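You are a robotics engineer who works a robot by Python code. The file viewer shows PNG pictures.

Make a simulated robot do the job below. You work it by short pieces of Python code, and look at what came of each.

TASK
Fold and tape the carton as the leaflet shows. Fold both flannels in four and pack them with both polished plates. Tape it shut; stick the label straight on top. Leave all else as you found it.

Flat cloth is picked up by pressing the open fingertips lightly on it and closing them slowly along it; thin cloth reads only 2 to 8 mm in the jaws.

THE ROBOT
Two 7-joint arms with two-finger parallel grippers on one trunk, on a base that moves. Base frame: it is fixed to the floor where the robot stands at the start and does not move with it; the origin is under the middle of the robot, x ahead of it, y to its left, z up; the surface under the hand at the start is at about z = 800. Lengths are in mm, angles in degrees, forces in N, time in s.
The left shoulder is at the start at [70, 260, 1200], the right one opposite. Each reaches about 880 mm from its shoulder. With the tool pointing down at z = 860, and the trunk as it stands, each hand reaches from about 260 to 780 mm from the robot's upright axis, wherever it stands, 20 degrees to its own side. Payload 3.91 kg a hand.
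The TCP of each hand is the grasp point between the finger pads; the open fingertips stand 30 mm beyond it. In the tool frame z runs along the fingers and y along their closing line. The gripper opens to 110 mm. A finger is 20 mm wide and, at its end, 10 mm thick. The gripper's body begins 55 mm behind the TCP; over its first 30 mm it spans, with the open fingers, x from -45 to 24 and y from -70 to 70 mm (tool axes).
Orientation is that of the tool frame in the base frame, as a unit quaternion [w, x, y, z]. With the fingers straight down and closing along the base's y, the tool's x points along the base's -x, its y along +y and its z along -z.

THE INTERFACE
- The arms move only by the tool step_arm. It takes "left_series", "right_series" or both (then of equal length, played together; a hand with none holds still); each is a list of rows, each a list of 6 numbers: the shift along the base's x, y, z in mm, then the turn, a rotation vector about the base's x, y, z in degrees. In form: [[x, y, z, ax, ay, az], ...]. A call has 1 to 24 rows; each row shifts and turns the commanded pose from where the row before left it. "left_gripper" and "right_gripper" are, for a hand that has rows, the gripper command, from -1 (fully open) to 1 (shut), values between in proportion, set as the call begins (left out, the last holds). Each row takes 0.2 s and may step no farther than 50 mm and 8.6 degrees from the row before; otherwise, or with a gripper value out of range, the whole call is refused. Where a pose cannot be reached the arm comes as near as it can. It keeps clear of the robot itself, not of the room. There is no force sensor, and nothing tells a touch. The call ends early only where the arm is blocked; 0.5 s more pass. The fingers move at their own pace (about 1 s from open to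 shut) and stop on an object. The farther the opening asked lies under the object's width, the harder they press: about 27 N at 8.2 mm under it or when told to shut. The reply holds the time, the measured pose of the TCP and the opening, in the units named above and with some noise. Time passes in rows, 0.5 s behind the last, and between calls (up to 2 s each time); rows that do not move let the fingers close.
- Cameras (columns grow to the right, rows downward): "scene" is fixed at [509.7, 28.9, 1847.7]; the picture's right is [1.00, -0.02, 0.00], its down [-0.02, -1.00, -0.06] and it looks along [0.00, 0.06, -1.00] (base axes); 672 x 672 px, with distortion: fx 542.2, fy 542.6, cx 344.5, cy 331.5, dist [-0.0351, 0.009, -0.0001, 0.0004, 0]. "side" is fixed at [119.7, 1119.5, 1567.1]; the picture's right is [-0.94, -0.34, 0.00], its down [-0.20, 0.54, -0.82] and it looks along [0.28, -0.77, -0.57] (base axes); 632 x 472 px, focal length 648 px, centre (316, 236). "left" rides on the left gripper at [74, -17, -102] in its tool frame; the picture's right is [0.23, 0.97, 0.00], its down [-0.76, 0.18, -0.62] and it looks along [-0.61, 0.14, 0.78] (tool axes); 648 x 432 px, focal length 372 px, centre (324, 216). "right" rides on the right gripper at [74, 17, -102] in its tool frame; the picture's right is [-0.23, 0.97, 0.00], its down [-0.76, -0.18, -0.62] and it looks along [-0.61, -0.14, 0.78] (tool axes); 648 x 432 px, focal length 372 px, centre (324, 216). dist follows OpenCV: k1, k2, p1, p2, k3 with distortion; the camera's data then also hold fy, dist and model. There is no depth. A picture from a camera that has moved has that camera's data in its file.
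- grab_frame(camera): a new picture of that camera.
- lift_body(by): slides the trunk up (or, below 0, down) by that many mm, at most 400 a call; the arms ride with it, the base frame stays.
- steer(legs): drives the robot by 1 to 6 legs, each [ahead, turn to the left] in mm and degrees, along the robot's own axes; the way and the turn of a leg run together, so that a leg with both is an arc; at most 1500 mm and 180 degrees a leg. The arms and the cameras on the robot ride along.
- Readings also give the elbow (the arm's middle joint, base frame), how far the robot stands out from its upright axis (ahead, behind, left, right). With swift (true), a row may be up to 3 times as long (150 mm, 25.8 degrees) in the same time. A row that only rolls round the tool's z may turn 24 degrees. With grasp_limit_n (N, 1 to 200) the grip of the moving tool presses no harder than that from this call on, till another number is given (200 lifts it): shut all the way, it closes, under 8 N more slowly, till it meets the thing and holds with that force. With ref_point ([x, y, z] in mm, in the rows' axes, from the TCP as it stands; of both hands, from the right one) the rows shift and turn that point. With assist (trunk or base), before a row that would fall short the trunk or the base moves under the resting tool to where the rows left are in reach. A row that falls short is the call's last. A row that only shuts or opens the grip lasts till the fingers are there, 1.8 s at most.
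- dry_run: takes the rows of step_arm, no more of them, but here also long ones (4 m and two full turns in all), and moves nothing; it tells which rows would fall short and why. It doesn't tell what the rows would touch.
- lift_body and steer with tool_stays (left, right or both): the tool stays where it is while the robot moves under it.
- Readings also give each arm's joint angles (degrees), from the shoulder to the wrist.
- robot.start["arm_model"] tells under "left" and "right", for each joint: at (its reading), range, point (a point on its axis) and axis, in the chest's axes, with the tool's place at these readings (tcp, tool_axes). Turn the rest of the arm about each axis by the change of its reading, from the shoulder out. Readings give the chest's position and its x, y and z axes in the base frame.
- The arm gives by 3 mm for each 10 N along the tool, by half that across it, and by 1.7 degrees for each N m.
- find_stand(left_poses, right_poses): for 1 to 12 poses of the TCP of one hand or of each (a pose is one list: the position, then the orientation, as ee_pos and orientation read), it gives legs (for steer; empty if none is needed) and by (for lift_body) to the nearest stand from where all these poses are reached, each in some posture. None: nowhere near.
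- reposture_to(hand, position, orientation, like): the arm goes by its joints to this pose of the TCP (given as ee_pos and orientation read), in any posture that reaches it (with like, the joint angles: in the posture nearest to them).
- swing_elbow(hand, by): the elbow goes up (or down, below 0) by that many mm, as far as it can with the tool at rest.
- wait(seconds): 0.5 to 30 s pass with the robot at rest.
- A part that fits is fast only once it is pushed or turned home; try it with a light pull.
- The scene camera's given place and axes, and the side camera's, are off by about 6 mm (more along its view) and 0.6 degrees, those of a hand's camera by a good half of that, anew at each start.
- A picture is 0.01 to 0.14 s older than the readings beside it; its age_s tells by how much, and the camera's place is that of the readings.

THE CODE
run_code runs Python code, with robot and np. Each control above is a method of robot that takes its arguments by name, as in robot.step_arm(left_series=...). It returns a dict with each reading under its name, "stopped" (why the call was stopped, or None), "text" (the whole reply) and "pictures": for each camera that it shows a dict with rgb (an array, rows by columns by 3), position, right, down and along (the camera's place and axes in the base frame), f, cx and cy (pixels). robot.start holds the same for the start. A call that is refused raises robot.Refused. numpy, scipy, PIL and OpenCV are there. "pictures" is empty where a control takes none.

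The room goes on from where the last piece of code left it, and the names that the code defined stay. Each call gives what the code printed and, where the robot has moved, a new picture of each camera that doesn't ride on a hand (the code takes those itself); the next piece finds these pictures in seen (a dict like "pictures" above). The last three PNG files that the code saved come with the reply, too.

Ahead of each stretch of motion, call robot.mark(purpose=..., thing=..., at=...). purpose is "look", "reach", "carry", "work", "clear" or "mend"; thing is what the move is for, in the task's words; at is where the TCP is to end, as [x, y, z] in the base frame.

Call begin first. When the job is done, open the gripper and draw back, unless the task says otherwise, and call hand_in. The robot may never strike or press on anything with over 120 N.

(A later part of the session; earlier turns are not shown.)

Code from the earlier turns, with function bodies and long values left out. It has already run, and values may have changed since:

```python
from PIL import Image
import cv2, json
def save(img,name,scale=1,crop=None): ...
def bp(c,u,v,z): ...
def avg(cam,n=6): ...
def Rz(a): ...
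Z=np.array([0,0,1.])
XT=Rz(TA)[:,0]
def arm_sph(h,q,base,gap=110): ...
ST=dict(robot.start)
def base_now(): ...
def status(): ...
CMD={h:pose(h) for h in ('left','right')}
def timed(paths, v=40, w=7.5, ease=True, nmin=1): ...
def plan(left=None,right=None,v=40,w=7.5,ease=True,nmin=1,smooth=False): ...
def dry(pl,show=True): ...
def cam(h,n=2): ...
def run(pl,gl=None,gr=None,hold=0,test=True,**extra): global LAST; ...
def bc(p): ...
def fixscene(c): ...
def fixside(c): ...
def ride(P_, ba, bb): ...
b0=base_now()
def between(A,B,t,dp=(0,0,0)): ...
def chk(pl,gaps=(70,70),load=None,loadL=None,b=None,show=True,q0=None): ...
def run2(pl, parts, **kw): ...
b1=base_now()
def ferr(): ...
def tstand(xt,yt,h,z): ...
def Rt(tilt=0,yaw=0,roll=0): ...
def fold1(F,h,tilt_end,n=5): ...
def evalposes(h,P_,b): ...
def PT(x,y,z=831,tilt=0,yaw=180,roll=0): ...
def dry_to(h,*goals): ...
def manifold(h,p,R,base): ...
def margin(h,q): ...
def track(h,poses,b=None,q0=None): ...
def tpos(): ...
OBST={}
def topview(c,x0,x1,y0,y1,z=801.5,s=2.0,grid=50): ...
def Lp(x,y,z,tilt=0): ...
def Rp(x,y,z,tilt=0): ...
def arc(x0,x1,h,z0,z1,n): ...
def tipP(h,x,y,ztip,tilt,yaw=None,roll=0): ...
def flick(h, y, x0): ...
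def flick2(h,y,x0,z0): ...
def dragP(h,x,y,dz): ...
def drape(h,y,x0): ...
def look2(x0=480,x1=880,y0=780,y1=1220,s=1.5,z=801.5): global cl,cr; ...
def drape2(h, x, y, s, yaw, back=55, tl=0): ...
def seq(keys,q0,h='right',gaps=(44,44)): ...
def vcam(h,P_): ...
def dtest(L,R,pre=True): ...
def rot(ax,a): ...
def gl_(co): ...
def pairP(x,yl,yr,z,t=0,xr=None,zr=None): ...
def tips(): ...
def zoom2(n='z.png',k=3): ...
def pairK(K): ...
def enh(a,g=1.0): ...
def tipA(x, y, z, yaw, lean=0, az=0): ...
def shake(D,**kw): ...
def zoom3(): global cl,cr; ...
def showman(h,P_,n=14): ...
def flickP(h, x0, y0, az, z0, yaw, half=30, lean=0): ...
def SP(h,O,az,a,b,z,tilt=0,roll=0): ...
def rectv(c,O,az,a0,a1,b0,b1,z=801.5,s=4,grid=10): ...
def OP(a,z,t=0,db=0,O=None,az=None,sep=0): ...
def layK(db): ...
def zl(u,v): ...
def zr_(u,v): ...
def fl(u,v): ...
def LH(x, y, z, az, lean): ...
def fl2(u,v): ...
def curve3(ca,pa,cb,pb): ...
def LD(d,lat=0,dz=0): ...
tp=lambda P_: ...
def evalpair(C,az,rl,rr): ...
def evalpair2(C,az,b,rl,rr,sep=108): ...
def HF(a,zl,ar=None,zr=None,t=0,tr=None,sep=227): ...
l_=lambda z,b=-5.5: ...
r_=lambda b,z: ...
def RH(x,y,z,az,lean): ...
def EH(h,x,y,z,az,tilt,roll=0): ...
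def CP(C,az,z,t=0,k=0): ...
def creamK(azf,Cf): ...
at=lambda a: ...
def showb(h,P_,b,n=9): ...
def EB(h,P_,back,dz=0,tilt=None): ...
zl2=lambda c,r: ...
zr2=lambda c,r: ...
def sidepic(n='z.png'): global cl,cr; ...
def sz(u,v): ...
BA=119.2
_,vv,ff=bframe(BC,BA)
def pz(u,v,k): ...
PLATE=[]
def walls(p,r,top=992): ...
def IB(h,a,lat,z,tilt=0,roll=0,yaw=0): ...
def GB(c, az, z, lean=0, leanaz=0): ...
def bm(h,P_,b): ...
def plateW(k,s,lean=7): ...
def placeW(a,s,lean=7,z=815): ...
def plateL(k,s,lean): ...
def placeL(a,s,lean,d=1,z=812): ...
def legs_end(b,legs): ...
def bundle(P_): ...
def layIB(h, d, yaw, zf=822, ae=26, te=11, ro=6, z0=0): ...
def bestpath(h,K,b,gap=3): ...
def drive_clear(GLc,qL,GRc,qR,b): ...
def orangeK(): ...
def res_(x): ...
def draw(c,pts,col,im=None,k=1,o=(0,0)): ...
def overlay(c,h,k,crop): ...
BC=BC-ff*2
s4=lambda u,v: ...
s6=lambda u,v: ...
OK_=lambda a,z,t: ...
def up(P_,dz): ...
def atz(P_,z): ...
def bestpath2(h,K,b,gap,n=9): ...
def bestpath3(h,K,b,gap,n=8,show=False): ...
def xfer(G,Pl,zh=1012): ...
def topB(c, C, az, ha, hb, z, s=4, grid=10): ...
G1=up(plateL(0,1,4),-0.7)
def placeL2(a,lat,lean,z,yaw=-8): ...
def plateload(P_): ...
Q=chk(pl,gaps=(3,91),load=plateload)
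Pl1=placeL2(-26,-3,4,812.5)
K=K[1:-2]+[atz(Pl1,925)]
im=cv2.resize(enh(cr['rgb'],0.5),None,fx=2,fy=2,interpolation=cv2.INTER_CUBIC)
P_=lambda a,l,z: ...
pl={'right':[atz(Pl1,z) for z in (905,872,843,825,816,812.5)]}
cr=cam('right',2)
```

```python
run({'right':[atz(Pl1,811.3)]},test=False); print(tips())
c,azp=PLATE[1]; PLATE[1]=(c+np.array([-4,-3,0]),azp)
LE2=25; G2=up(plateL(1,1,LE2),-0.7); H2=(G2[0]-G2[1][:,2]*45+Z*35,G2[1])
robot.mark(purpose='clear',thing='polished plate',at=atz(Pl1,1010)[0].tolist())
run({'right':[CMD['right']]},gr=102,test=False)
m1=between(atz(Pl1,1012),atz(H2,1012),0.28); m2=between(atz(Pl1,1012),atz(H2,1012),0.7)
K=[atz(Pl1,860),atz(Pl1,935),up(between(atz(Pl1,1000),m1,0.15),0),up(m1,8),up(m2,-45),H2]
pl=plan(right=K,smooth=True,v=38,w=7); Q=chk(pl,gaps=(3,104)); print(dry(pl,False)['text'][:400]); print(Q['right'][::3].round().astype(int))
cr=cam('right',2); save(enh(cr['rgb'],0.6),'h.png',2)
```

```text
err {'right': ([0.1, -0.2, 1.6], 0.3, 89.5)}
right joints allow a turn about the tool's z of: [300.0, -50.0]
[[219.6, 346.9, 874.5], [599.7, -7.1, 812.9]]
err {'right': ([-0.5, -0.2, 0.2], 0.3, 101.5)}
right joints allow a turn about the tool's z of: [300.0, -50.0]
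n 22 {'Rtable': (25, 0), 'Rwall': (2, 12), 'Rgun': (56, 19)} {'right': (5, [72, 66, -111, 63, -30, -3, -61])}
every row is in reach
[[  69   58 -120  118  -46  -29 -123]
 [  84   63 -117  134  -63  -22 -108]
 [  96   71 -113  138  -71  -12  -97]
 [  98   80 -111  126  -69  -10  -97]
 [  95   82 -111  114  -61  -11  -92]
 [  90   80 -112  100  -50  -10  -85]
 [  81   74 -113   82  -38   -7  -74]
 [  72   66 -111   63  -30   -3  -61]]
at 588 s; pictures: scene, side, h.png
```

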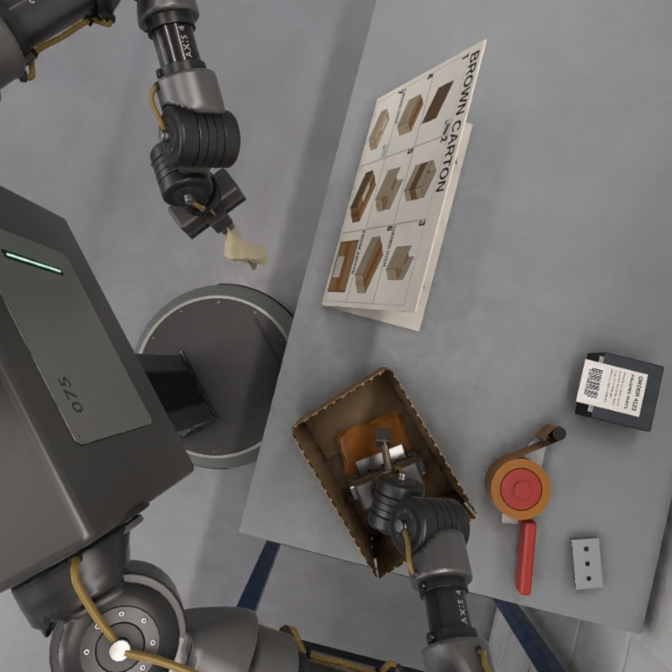

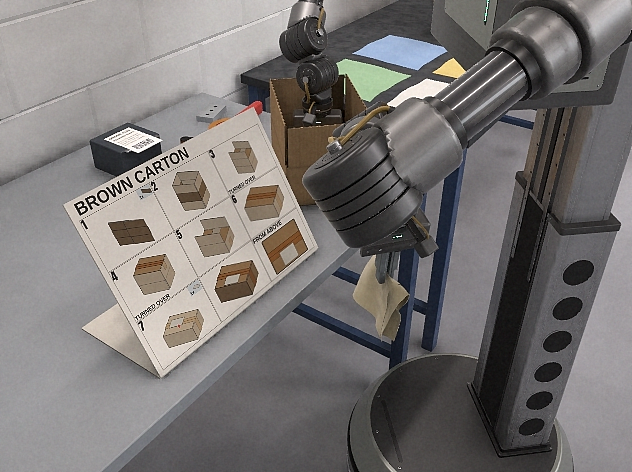

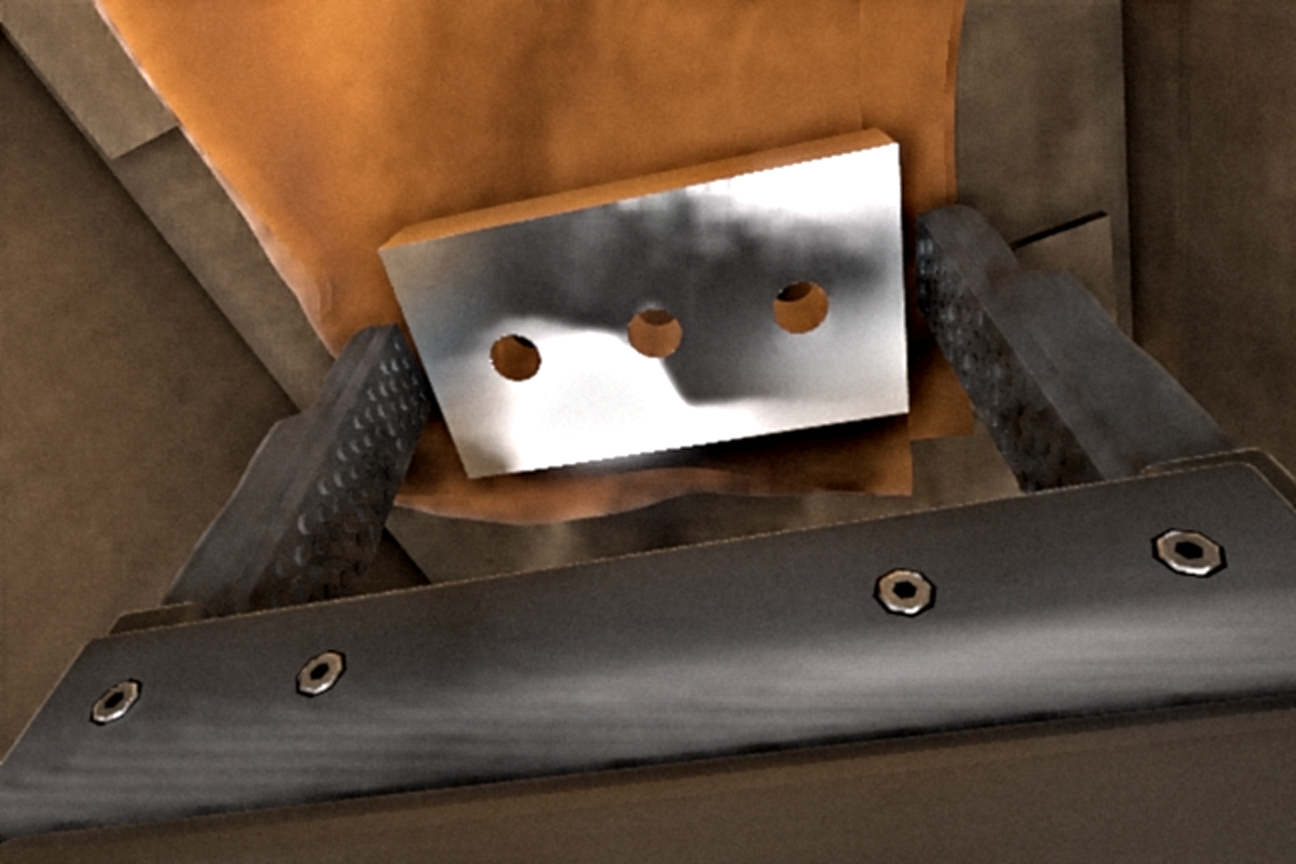

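```python
K=[atz(Pl1,860),atz(Pl1,935),up(between(atz(Pl1,1002),m1,0.15),0),up(m1,14),up(m2,-18),H2]
pl=plan(right=K,smooth=True,v=38,w=7); Q=chk(pl,gaps=(3,110))
robot.mark(purpose='reach',thing='polished plate',at=G2[0].tolist())
if run2(pl,[(8,None,None),(None,None,110)]):
    status(); cr=cam('right',3)
    Image.fromarray(topB(cr,PLATE[1][0],PLATE[1][1]-90,60,80,814,5)).save('t.png'); save(enh(cr['rgb'],0.6),'h.png')
```

```text
n 22 {'Rtable': (25, 0), 'Rwall': (9, 0)} {'right': (5, [72, 65, -112, 64, -30, -3, -61])}
err {'right': ([-0.2, -0.3, 0.0], 0.4, 101.5)}
right joints allow a turn about the tool's z of: [260.0, -70.0]
err {'right': ([-0.4, -0.3, -0.3], 0.3, 109.4)}
right joints allow a turn about the tool's z of: [360.0, -120.0]
left [299.  282.  904.4] z [0.07, -0.1, -0.99] x [-0.58, 0.8, -0.13] gap 3.2 q [67, 28, -112, 132, -70, -40, 107]
right [ 918.2 -351.   909.2] z [0.42, 0.02, -0.91] x [0.91, 0.05, 0.42] gap 109.4 q [73, 65, -114, 64, -30, -3, -60]
base [131.8, 0.2, 28.1, 1355.9] t 593.0
at 593 s; pictures: scene, side, t.png, h.png
```

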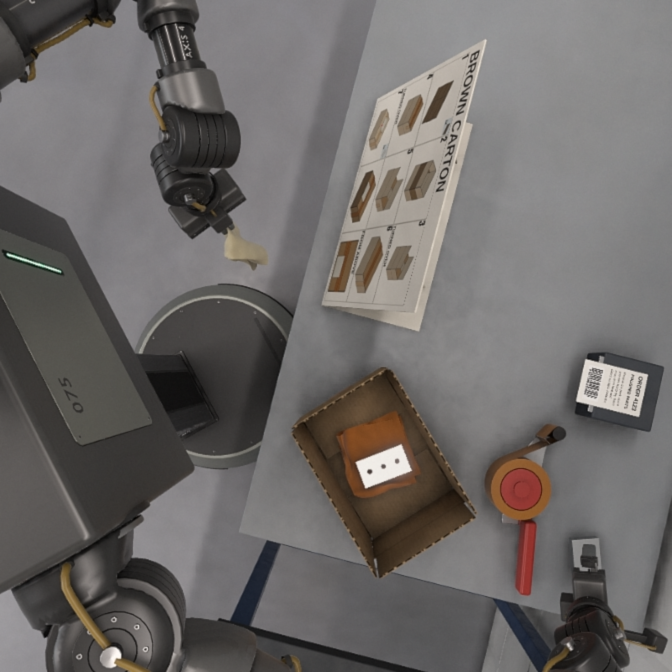

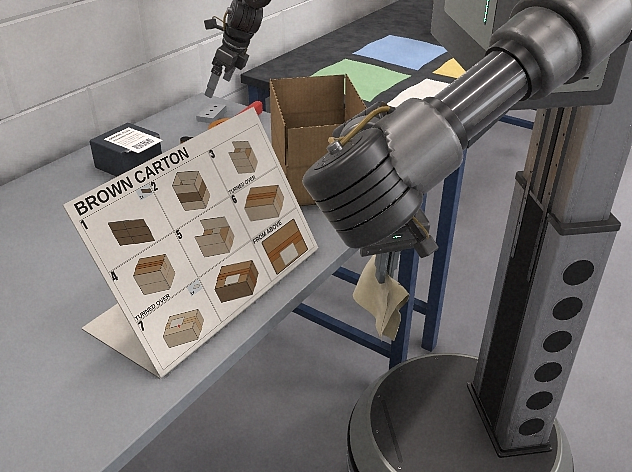

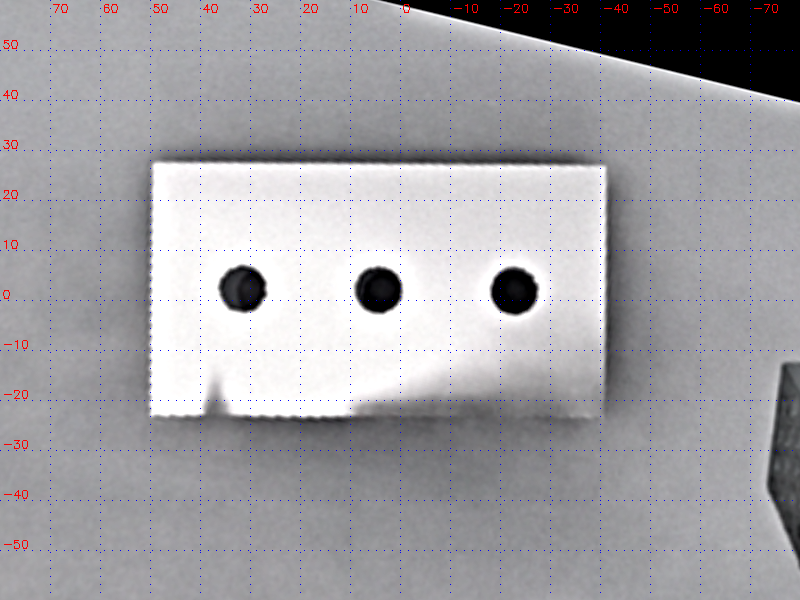

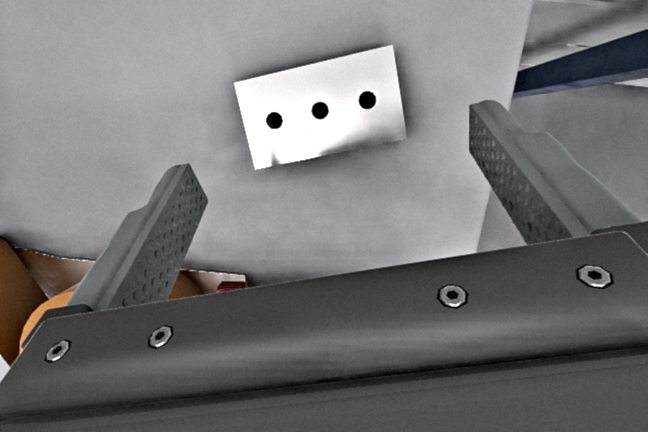

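```python
sc=fixscene(avg('scene',4)); save(enh(sc['rgb'],0.5),'s.png',6,(320,395,440,515))
c,azp=PLATE[1]; c=c+Rz(azp-90)[:,0]*2+Rz(azp)[:,0]*4.3; PLATE[1]=(c,azp-0.3); G2=up(plateL(1,1,LE2),-0.9); G2=(G2[0]+Rz(azp-90)[:,0]*3,G2[1])
pl=plan(right=[(G2[0]-G2[1][:,2]*18+Z*8,G2[1]),G2],v=18); chk(pl,gaps=(3,110))
run(pl); print(tips())
cr=cam('right',2); save(enh(cr['rgb'],0.6),'h.png')
```

```text
n 6 {'Rtable': (2, 5), 'Rgun': (27, 5)} {'right': (33, [60, 51, -112, 38, -21, 9, -60])}
err {'right': ([-0.2, -1.0, -0.1], 0.1, 109.4)}
right joints allow a turn about the tool's z of: [360.0, -130.0]
[[219.8, 346.6, 874.6], [1011.3, -89.9, 806.2]]
at 595 s; pictures: scene, side, s.png, h.png
```

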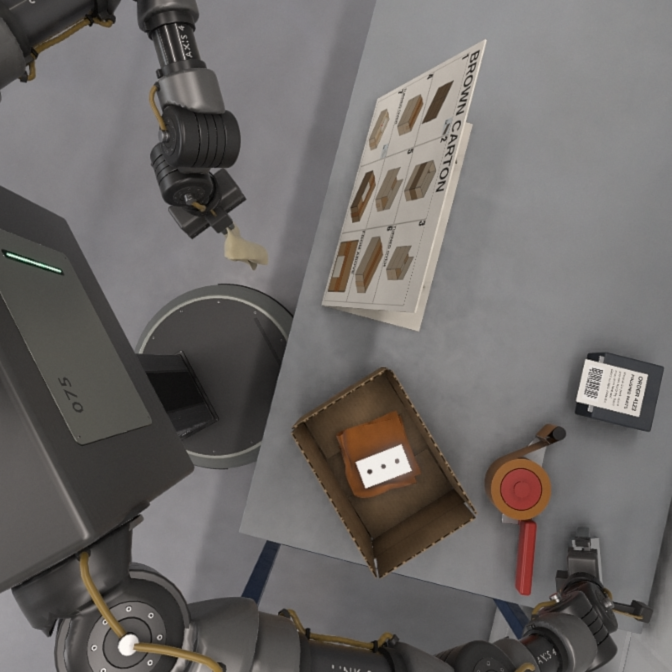

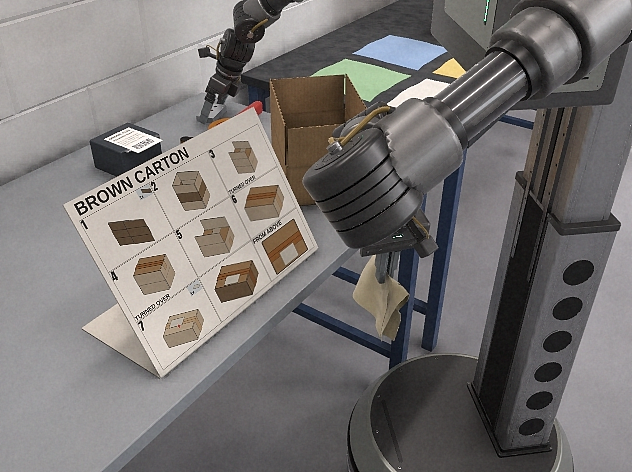

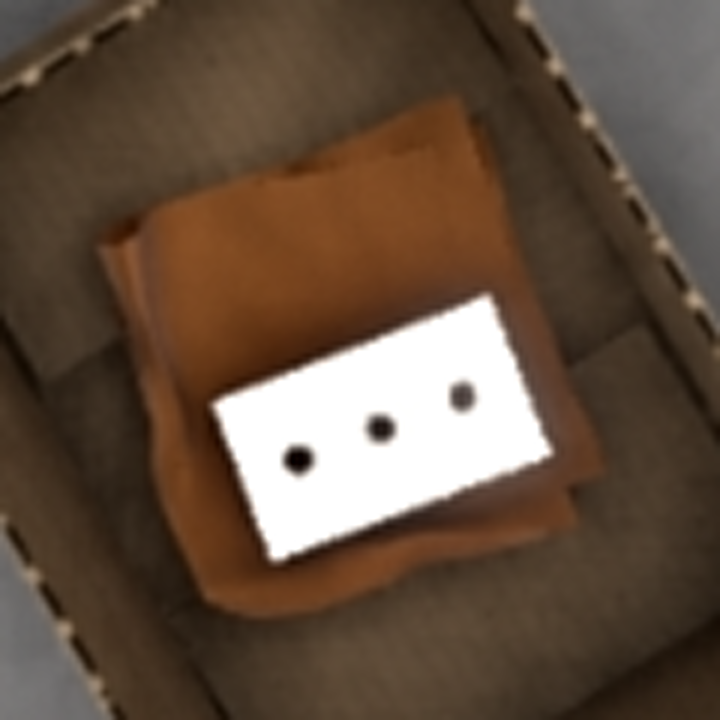

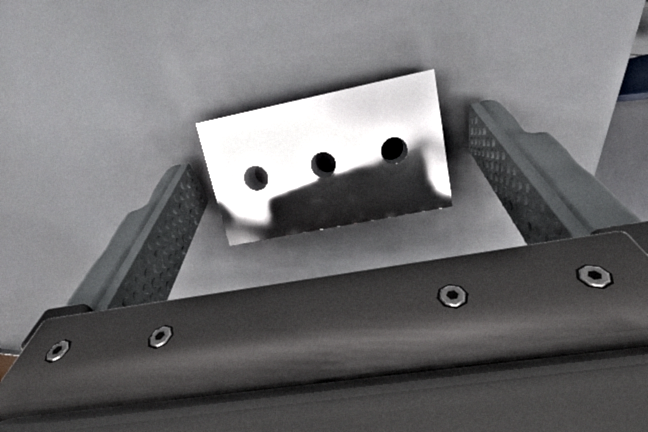

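```python
run({'right':[CMD['right']]},gr=0,test=False); print(ST['right_finger_gap'])
print(bc(bp(sc,320+381.5/6-0.5,395+428.5/6-0.5,823)).round(1))
Pl2=placeL2(40.3,5.0,LE2,812.5)
m1=between(atz(G2,1020),atz(Pl2,1020),0.35); m2=between(atz(G2,1020),atz(Pl2,1020),0.72)
K=[(G2[0]+Z*45-G2[1][:,2]*15,G2[1]),up(m1,-22),up(m2,8),(atz(Pl2,990)[0]-vv*12,Pl2[1]),(atz(Pl2,925)[0]-vv*4,Pl2[1])]
pl=plan(right=K,smooth=True,v=36,w=6.5); Q=chk(pl,gaps=(3,91),load=plateload); r=dry(pl,False); print(r['text'][:400])
p2=timed({'right':[K[-1],Pl2]}); chk(p2,gaps=(3,104),q0={h:Q[h][-1] for h in Q})
```

```text
err {'right': ([-0.6, -0.9, 0.5], 0.1, 89.5)}
right joints allow a turn about the tool's z of: [360.0, -130.0]
89.5
[-23.5  -0.4 823. ]
n 22 {'Rtable': (19, 0), 'Rwall': (19, 21), 'Rgun': (42, 0), 'loadrtable': (18, 0), 'loadrwall': (18, 10), 'loadrgun': (58, 2)} {'right': (7, [75, 69, -114, 129, -39, -14, -127])}
every row is in reach
n 4 {'Rtable': (12, 3), 'Rwall': (12, 3)} {'right': (18, [60, 61, -116, 113, -24, -14, -139])}
at 596 s; pictures: scene, side
```

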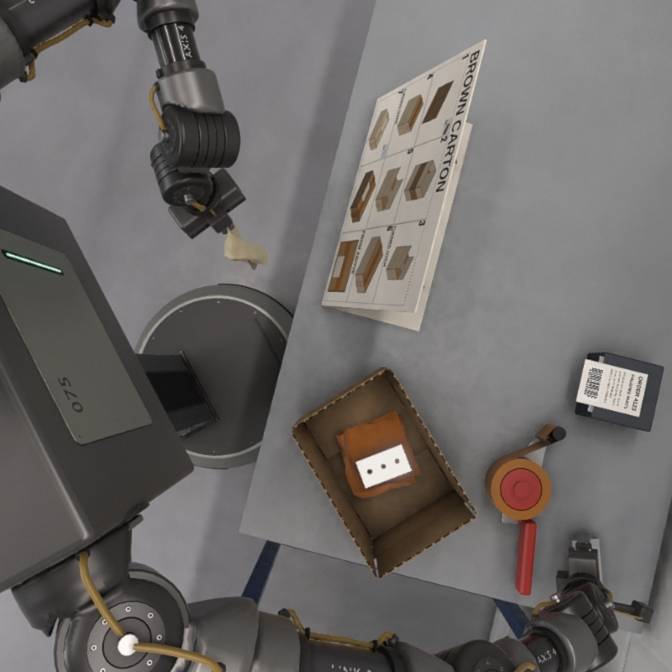

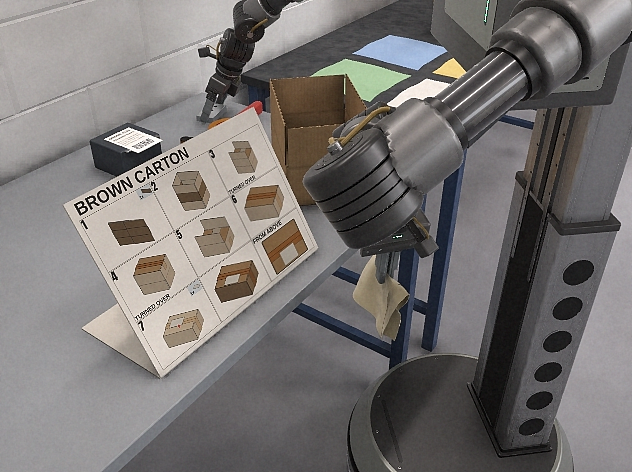

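```python
pl=plan(right=K+[atz(Pl2,870),atz(Pl2,838)],smooth=True,v=36,w=6.5); chk(pl,gaps=(3,91),load=plateload)
robot.mark(purpose='carry',thing='polished plate',at=Pl2[0].tolist())
run(pl); print(tips())
cr=cam('right',2); save(enh(cr['rgb'],0.6),'h.png',2)
```

```text
n 24 {'Rtable': (19, 0), 'Rwall': (12, 23), 'Rgun': (42, 0), 'loadrtable': (18, 0), 'loadrwall': (19, 10), 'loadrgun': (57, 2)} {'right': (7, [63, 62, -116, 116, -27, -15, -137])}
err {'right': ([-0.7, -0.4, -0.6], 0.3, 89.5)}
right joints allow a turn about the tool's z of: [310.0, -40.0]
[[219.8, 346.8, 874.6], [558.7, 45.8, 837.4]]
at 601 s; pictures: scene, side, h.png
```

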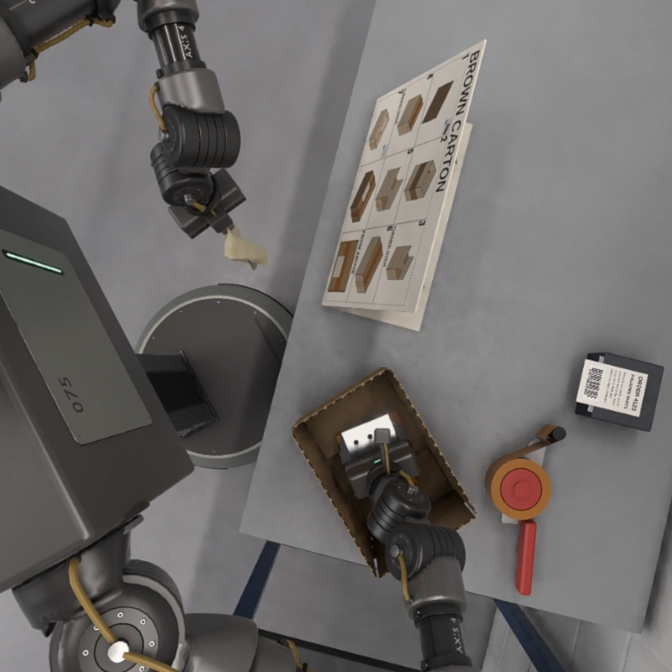

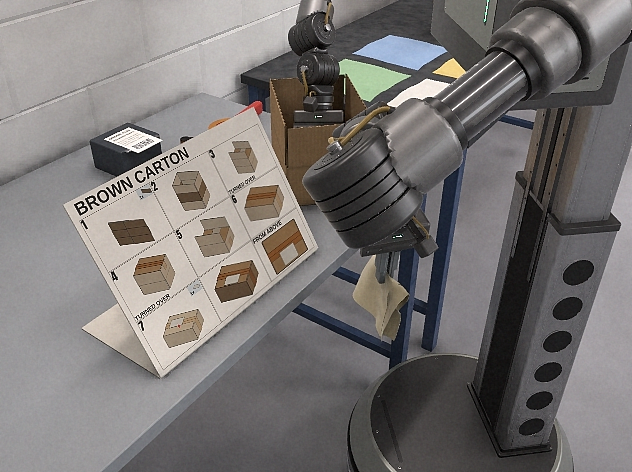

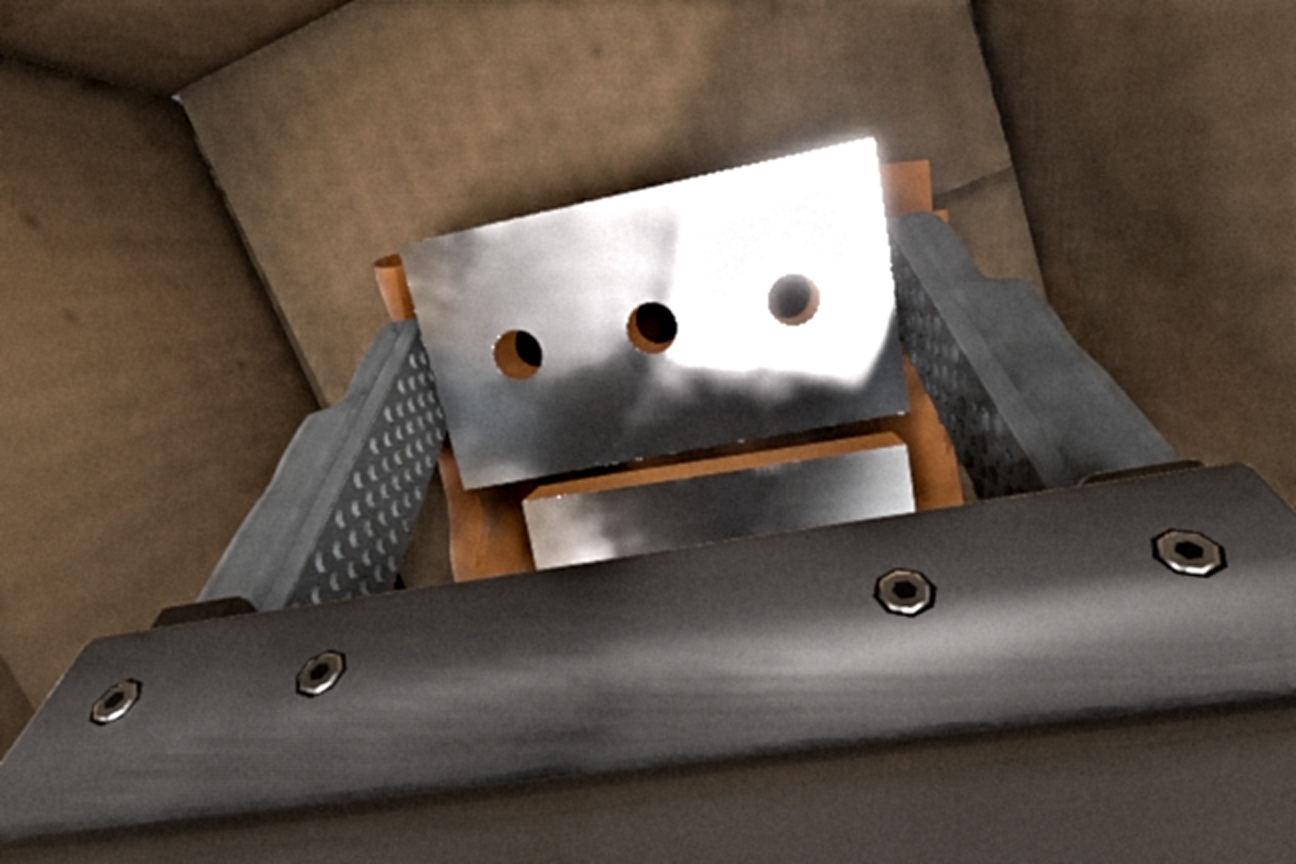

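```python
e1=[bc(bp(cr,u/2,v/2,821.5)).round(1) for u,v in ((523,500),(906,445))]; e2=[bc(bp(cr,u/2,v/2,845.5)).round(1) for u,v in ((463,488),(906,412),(403,244),(874,139))]
print(e1,e2)
pl={'right':[atz(Pl2,z) for z in (826,819,815.3)]}
run(pl); print(tips())
cr=cam('right',2); save(enh(cr['rgb'],0.6),'h.png',2)
```

```text
[array([  6.7, -43. , 821.5]), array([ -8.7,  45.6, 821.5])] [array([ 19. , -44.8, 845.5]), array([  5.7,  43.7, 845.5]), array([ 68. , -36.2, 845.5]), array([ 54.8,  51.6, 845.5])]
err {'right': ([-0.1, -0.7, 1.2], 0.3, 89.5)}
right joints allow a turn about the tool's z of: [310.0, -40.0]
[[219.5, 346.7, 874.6], [559.3, 45.7, 816.5]]
at 602 s; pictures: scene, side, h.png
```

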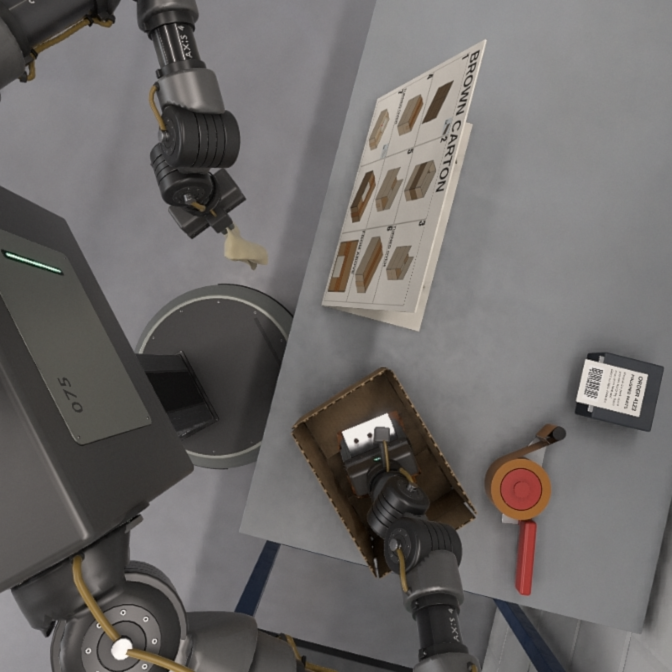

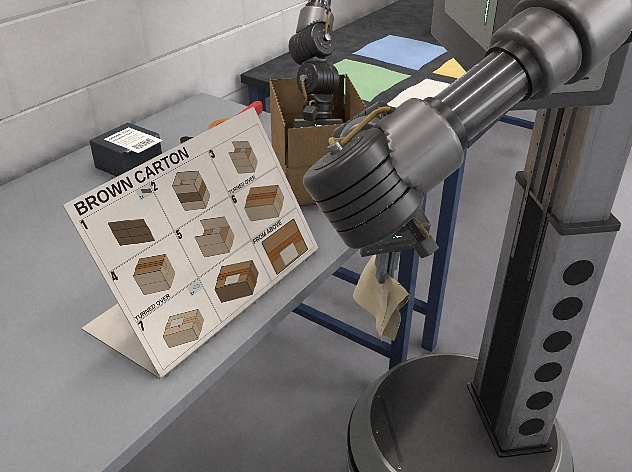

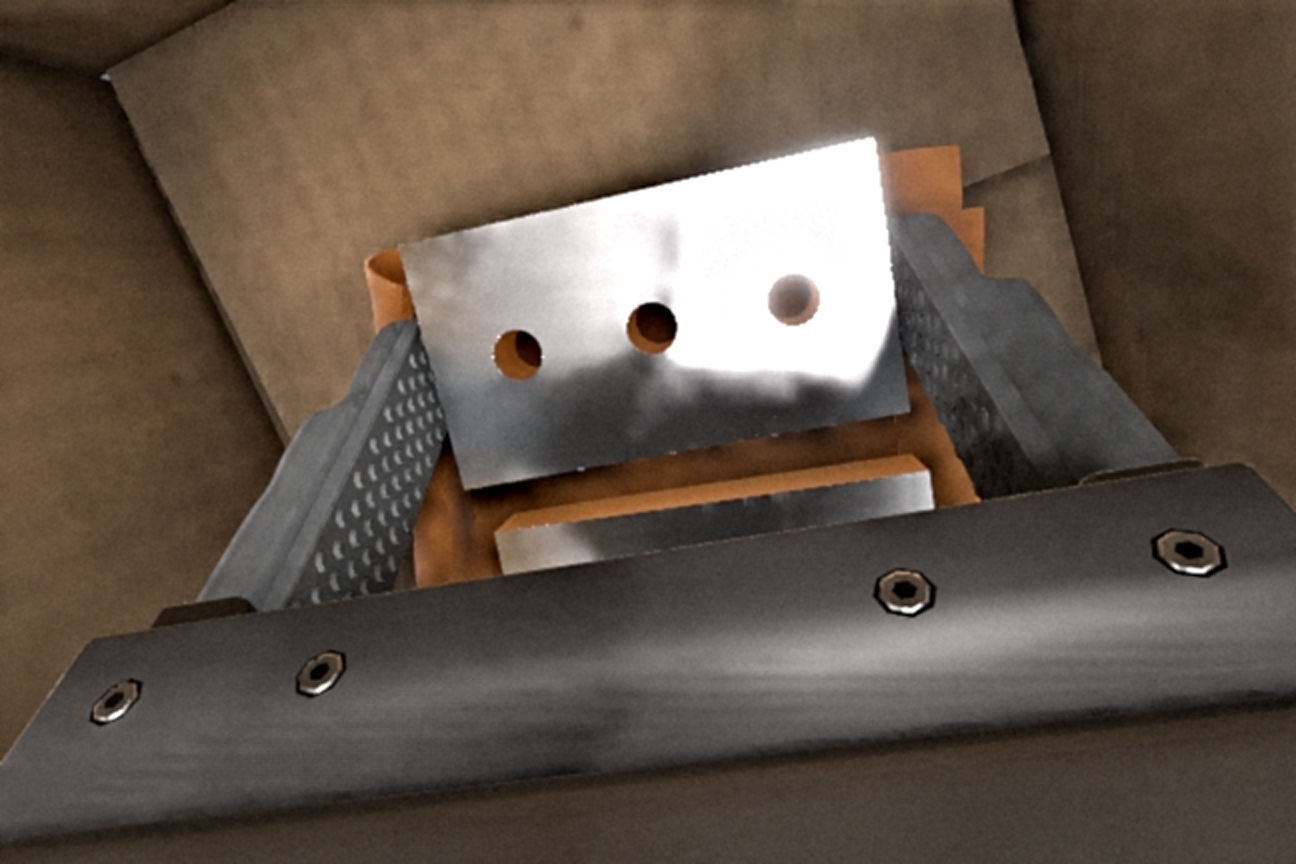

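```python
import inspect
status()
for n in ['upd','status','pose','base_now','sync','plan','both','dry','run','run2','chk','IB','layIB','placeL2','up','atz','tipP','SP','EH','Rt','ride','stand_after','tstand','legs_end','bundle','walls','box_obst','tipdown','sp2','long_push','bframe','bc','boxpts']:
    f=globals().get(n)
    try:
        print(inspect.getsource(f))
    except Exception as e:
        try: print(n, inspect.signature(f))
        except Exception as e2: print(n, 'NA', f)
```

```text
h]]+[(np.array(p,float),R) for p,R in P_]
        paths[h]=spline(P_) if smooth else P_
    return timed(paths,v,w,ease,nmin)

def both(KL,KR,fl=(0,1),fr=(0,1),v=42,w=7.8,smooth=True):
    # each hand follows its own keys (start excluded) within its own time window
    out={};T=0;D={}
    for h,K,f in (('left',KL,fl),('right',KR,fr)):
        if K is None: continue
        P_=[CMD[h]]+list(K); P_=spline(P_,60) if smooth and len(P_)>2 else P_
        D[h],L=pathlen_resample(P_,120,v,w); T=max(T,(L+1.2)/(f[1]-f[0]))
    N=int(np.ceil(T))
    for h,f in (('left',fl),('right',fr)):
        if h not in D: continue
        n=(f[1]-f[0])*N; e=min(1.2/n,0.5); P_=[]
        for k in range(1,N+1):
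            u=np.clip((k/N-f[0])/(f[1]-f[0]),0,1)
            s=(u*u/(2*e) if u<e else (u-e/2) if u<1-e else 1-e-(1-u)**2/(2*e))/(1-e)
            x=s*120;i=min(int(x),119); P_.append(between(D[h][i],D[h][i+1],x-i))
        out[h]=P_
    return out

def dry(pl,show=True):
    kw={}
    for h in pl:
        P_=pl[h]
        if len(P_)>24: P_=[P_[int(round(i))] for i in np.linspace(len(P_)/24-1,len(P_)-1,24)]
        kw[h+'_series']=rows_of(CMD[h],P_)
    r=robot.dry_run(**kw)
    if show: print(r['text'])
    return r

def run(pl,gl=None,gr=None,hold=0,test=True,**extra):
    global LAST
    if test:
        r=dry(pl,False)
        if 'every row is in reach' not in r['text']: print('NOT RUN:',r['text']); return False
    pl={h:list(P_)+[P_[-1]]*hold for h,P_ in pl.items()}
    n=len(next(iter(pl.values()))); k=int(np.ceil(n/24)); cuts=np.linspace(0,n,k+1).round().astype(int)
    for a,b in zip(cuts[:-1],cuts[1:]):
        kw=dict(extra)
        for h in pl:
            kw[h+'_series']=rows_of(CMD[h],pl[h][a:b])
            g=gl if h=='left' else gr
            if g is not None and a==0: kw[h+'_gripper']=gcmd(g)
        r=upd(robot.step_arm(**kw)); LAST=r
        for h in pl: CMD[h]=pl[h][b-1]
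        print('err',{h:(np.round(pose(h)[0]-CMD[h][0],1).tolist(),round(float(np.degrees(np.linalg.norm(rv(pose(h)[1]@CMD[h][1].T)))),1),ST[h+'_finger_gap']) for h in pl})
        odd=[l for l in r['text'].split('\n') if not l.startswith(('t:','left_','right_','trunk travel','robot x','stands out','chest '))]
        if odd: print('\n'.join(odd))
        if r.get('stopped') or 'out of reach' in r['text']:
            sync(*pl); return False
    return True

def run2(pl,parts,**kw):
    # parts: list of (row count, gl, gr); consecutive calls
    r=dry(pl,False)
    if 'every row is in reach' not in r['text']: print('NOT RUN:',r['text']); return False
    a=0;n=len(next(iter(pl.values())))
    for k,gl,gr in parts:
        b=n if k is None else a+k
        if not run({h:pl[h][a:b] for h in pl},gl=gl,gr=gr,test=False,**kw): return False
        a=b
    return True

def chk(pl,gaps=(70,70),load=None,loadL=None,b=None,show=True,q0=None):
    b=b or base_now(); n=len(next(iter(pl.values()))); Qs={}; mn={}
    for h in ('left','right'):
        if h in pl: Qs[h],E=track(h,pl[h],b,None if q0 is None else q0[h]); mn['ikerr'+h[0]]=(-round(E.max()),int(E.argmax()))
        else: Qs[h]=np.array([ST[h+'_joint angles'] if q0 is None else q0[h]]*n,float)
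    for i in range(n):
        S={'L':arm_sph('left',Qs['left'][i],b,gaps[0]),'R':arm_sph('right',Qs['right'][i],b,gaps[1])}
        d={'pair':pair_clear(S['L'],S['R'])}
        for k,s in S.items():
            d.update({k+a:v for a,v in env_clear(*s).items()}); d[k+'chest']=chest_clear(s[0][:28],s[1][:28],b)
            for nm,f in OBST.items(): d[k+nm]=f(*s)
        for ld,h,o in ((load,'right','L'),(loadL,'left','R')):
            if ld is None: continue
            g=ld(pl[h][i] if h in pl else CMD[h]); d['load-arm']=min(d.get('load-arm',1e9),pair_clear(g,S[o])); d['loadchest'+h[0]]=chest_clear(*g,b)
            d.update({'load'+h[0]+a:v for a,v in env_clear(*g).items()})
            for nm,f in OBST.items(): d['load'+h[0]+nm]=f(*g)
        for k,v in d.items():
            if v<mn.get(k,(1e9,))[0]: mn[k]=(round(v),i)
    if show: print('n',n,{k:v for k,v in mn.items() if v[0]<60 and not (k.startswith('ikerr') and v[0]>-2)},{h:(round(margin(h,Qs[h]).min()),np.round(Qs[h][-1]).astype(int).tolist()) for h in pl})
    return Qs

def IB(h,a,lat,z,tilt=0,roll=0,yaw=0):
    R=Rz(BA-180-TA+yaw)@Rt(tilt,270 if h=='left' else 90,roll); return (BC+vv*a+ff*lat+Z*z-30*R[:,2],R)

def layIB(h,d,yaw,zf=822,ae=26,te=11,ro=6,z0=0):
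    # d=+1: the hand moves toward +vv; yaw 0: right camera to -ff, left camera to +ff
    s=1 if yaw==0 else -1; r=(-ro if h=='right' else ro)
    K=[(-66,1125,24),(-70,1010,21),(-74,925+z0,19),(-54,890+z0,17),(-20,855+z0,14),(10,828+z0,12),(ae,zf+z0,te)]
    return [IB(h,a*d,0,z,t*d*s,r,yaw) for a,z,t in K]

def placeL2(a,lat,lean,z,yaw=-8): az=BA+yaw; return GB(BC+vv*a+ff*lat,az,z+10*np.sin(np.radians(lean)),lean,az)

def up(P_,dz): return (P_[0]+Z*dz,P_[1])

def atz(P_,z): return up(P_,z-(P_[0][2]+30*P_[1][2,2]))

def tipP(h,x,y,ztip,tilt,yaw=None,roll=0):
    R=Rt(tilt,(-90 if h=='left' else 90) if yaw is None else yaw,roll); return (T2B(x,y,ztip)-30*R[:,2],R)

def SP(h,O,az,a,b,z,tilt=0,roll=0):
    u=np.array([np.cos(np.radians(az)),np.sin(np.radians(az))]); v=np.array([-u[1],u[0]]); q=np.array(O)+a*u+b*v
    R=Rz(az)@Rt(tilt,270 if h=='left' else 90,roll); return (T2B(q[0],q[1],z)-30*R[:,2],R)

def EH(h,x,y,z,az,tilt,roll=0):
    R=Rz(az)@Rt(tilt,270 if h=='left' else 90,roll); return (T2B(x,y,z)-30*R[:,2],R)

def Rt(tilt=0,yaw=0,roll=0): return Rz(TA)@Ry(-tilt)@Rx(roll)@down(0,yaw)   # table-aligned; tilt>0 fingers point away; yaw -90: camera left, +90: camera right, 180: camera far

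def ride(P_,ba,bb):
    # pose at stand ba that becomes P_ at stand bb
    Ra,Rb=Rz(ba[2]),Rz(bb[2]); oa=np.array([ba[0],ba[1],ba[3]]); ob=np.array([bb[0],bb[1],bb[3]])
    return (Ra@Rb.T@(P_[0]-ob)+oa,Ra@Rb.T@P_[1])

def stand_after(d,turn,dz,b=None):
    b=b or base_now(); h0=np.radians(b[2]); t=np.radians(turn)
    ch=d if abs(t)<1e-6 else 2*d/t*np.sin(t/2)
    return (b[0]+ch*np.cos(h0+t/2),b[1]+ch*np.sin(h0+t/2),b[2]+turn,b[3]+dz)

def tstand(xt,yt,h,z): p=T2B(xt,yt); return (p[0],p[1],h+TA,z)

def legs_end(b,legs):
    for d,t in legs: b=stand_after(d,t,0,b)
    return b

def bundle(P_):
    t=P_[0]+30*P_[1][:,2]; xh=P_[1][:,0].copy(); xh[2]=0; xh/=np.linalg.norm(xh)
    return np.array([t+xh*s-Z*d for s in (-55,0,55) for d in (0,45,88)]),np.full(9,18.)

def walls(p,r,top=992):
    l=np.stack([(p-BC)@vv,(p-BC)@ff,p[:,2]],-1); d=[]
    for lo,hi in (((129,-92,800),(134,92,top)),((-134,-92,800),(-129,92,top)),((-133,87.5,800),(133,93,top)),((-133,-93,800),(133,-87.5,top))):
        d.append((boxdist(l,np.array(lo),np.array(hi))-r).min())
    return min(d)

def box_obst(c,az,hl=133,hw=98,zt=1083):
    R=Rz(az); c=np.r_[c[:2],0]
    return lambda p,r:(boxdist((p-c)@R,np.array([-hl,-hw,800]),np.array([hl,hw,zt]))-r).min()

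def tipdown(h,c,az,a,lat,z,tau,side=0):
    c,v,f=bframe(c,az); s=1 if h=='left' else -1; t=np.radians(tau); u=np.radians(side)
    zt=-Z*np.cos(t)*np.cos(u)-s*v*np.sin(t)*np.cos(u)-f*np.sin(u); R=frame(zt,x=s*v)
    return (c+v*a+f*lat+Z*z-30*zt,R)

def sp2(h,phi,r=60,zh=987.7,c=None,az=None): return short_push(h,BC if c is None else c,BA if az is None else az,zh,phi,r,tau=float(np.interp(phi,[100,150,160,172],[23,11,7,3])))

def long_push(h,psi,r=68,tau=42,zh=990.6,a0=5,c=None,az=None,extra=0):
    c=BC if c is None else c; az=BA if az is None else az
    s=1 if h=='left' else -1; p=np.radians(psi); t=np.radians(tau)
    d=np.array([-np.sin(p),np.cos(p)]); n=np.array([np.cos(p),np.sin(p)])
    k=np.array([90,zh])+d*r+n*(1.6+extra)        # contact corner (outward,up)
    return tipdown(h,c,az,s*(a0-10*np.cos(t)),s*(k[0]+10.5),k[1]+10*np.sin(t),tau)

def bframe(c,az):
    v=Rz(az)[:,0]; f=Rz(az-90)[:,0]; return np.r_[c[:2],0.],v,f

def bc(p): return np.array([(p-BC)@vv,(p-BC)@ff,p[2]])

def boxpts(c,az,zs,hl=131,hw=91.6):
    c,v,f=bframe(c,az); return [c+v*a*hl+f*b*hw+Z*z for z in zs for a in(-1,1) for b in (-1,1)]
at 602 s; pictures: none, as the robot has not moved
```

```python
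status()
```

```text
left [298.7 282.2 904.4] z [0.07, -0.1, -0.99] x [-0.58, 0.8, -0.13] gap 3.2 q [67, 28, -112, 132, -70, -40, 107]
right [ 557.  -110.5  843.7] z [-0.15, 0.39, -0.91] x [-0.32, 0.85, 0.42] gap 89.5 q [65, 59, -124, 113, -20, -14, -137]
base [131.5, 0.5, 28.1, 1355.7] t 602.1
at 602 s; pictures: none, as the robot has not moved
```

```python
cs=fixscene(avg('scene',3)); cd=fixside(avg('side',3)); cr=cam('right',2)
save(cs,'s.png',1.5); save(cd,'d.png',1.5); save(cr,'r.png',1.5)
print(CMD['right'][0], CMD['right'][1].round(2), bc(CMD['right'][0]+30*CMD['right'][1][:,2]))
print(b0,b1,OBST.keys())
```

```text
[ 557.1 -109.8  842.5] [[-0.3  0.9 -0.1]
 [ 0.8  0.4  0.4]
 [ 0.4 -0.  -0.9]] [ 40.3   5.  815.3]
(45.1, -19.0, np.float64(-7.816517870259473), 1426.9) (125.8, -5.4, np.float64(27.110855187933012), 1426.8) dict_keys(['wall', 'gun'])
at 602 s; pictures: s.png, d.png, r.png
```

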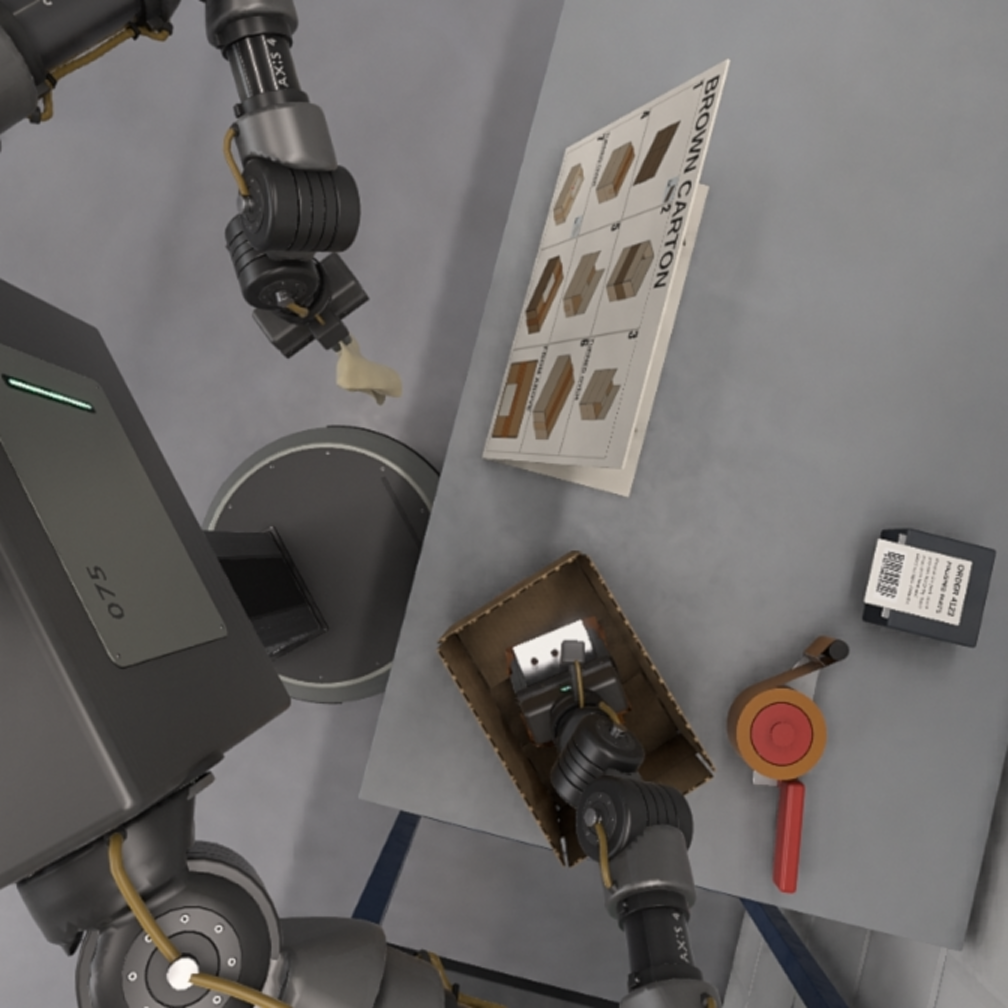

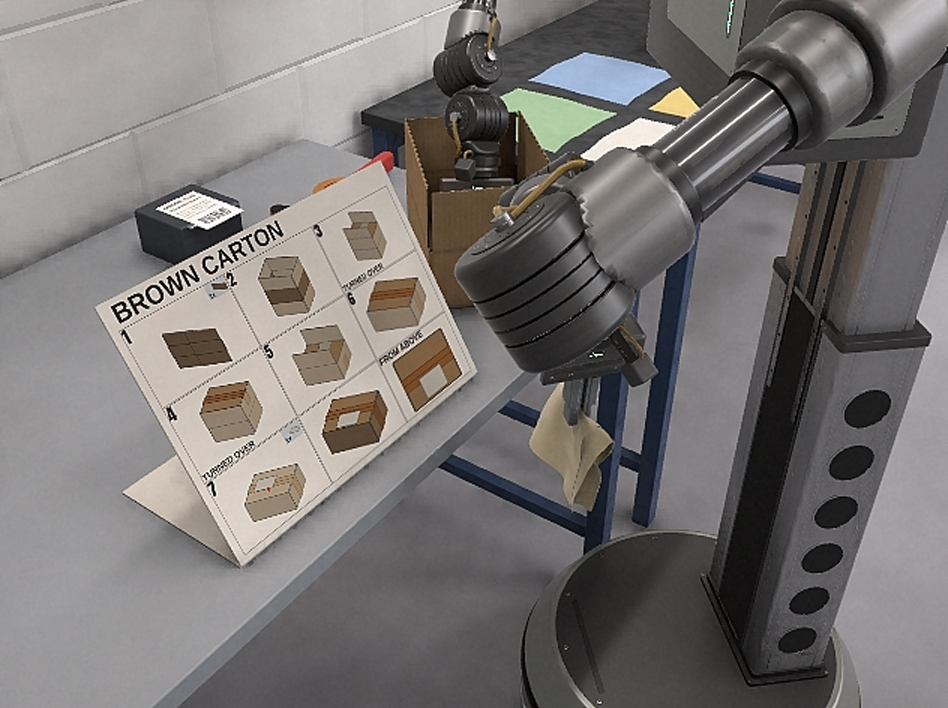

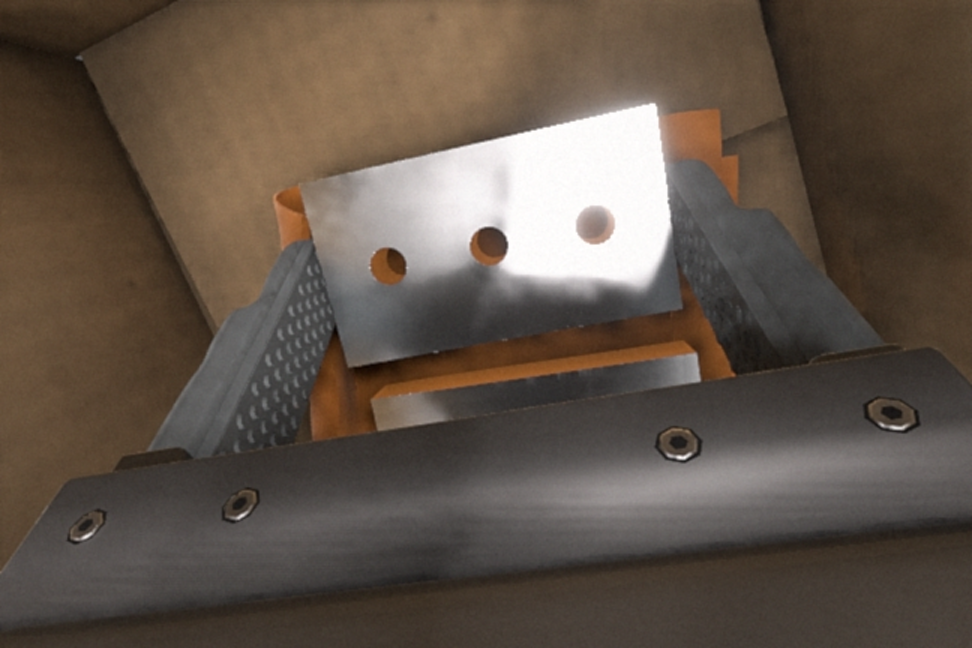

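```python
P0=CMD['right']
K=[(P0[0]-P0[1][:,2]*22+Z*6,P0[1]), placeL2(22,3,20,900), placeL2(5,0,15,975), placeL2(-5,-10,10,1030)]
plR=plan(right=K,v=38,smooth=True)
Q=chk(plR,gaps=(3,102)); dry(plR)
for i,P_ in enumerate(plR['right']):
    s=arm_sph('right',Q['right'][i],base_now(),102); print(i,bc(P_[0]+30*P_[1][:,2]).round(),round(walls(*s)))
print(ride(plR['right'][-1],b0[:3]+(1355.7,),base_now())[0], ride(plR['right'][-1],base_now(),b0[:3]+(1355.7,))[0])
print(legs_end(base_now(),[[-82,-36]]))
```

```text
n 7 {'ikerrr': (-3, 6), 'Rtable': (28, 0), 'Rwall': (11, 1)} {'right': (0, [122, 60, -147, 144, -50, -10, -102])}
right hand would fall short: row 7 (row 7: joint 3, 4 at its end (1 is at the shoulder); short by 7.0 mm and 1.0 degrees; another posture of the arm reaches the last pose; with assist the robot looks for a place from which the rows are in reach)
0 [ 33.   4. 832.] 11
1 [ 27.   3. 869.] 11
2 [ 22.   3. 905.] 12
3 [ 14.   2. 942.] 18
4 [  5.  -0. 978.] 22
5 [  -2.   -5. 1014.] 29
6 [  -5.  -10. 1032.] 41
[ 306.6 -394.1 1061.3] [ 627.8  198.9 1061.3]
(np.float64(52.09850689031629), np.float64(-13.680364703295938), np.float64(-7.87426076818668), 1355.7)
at 602 s; pictures: scene, side
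```

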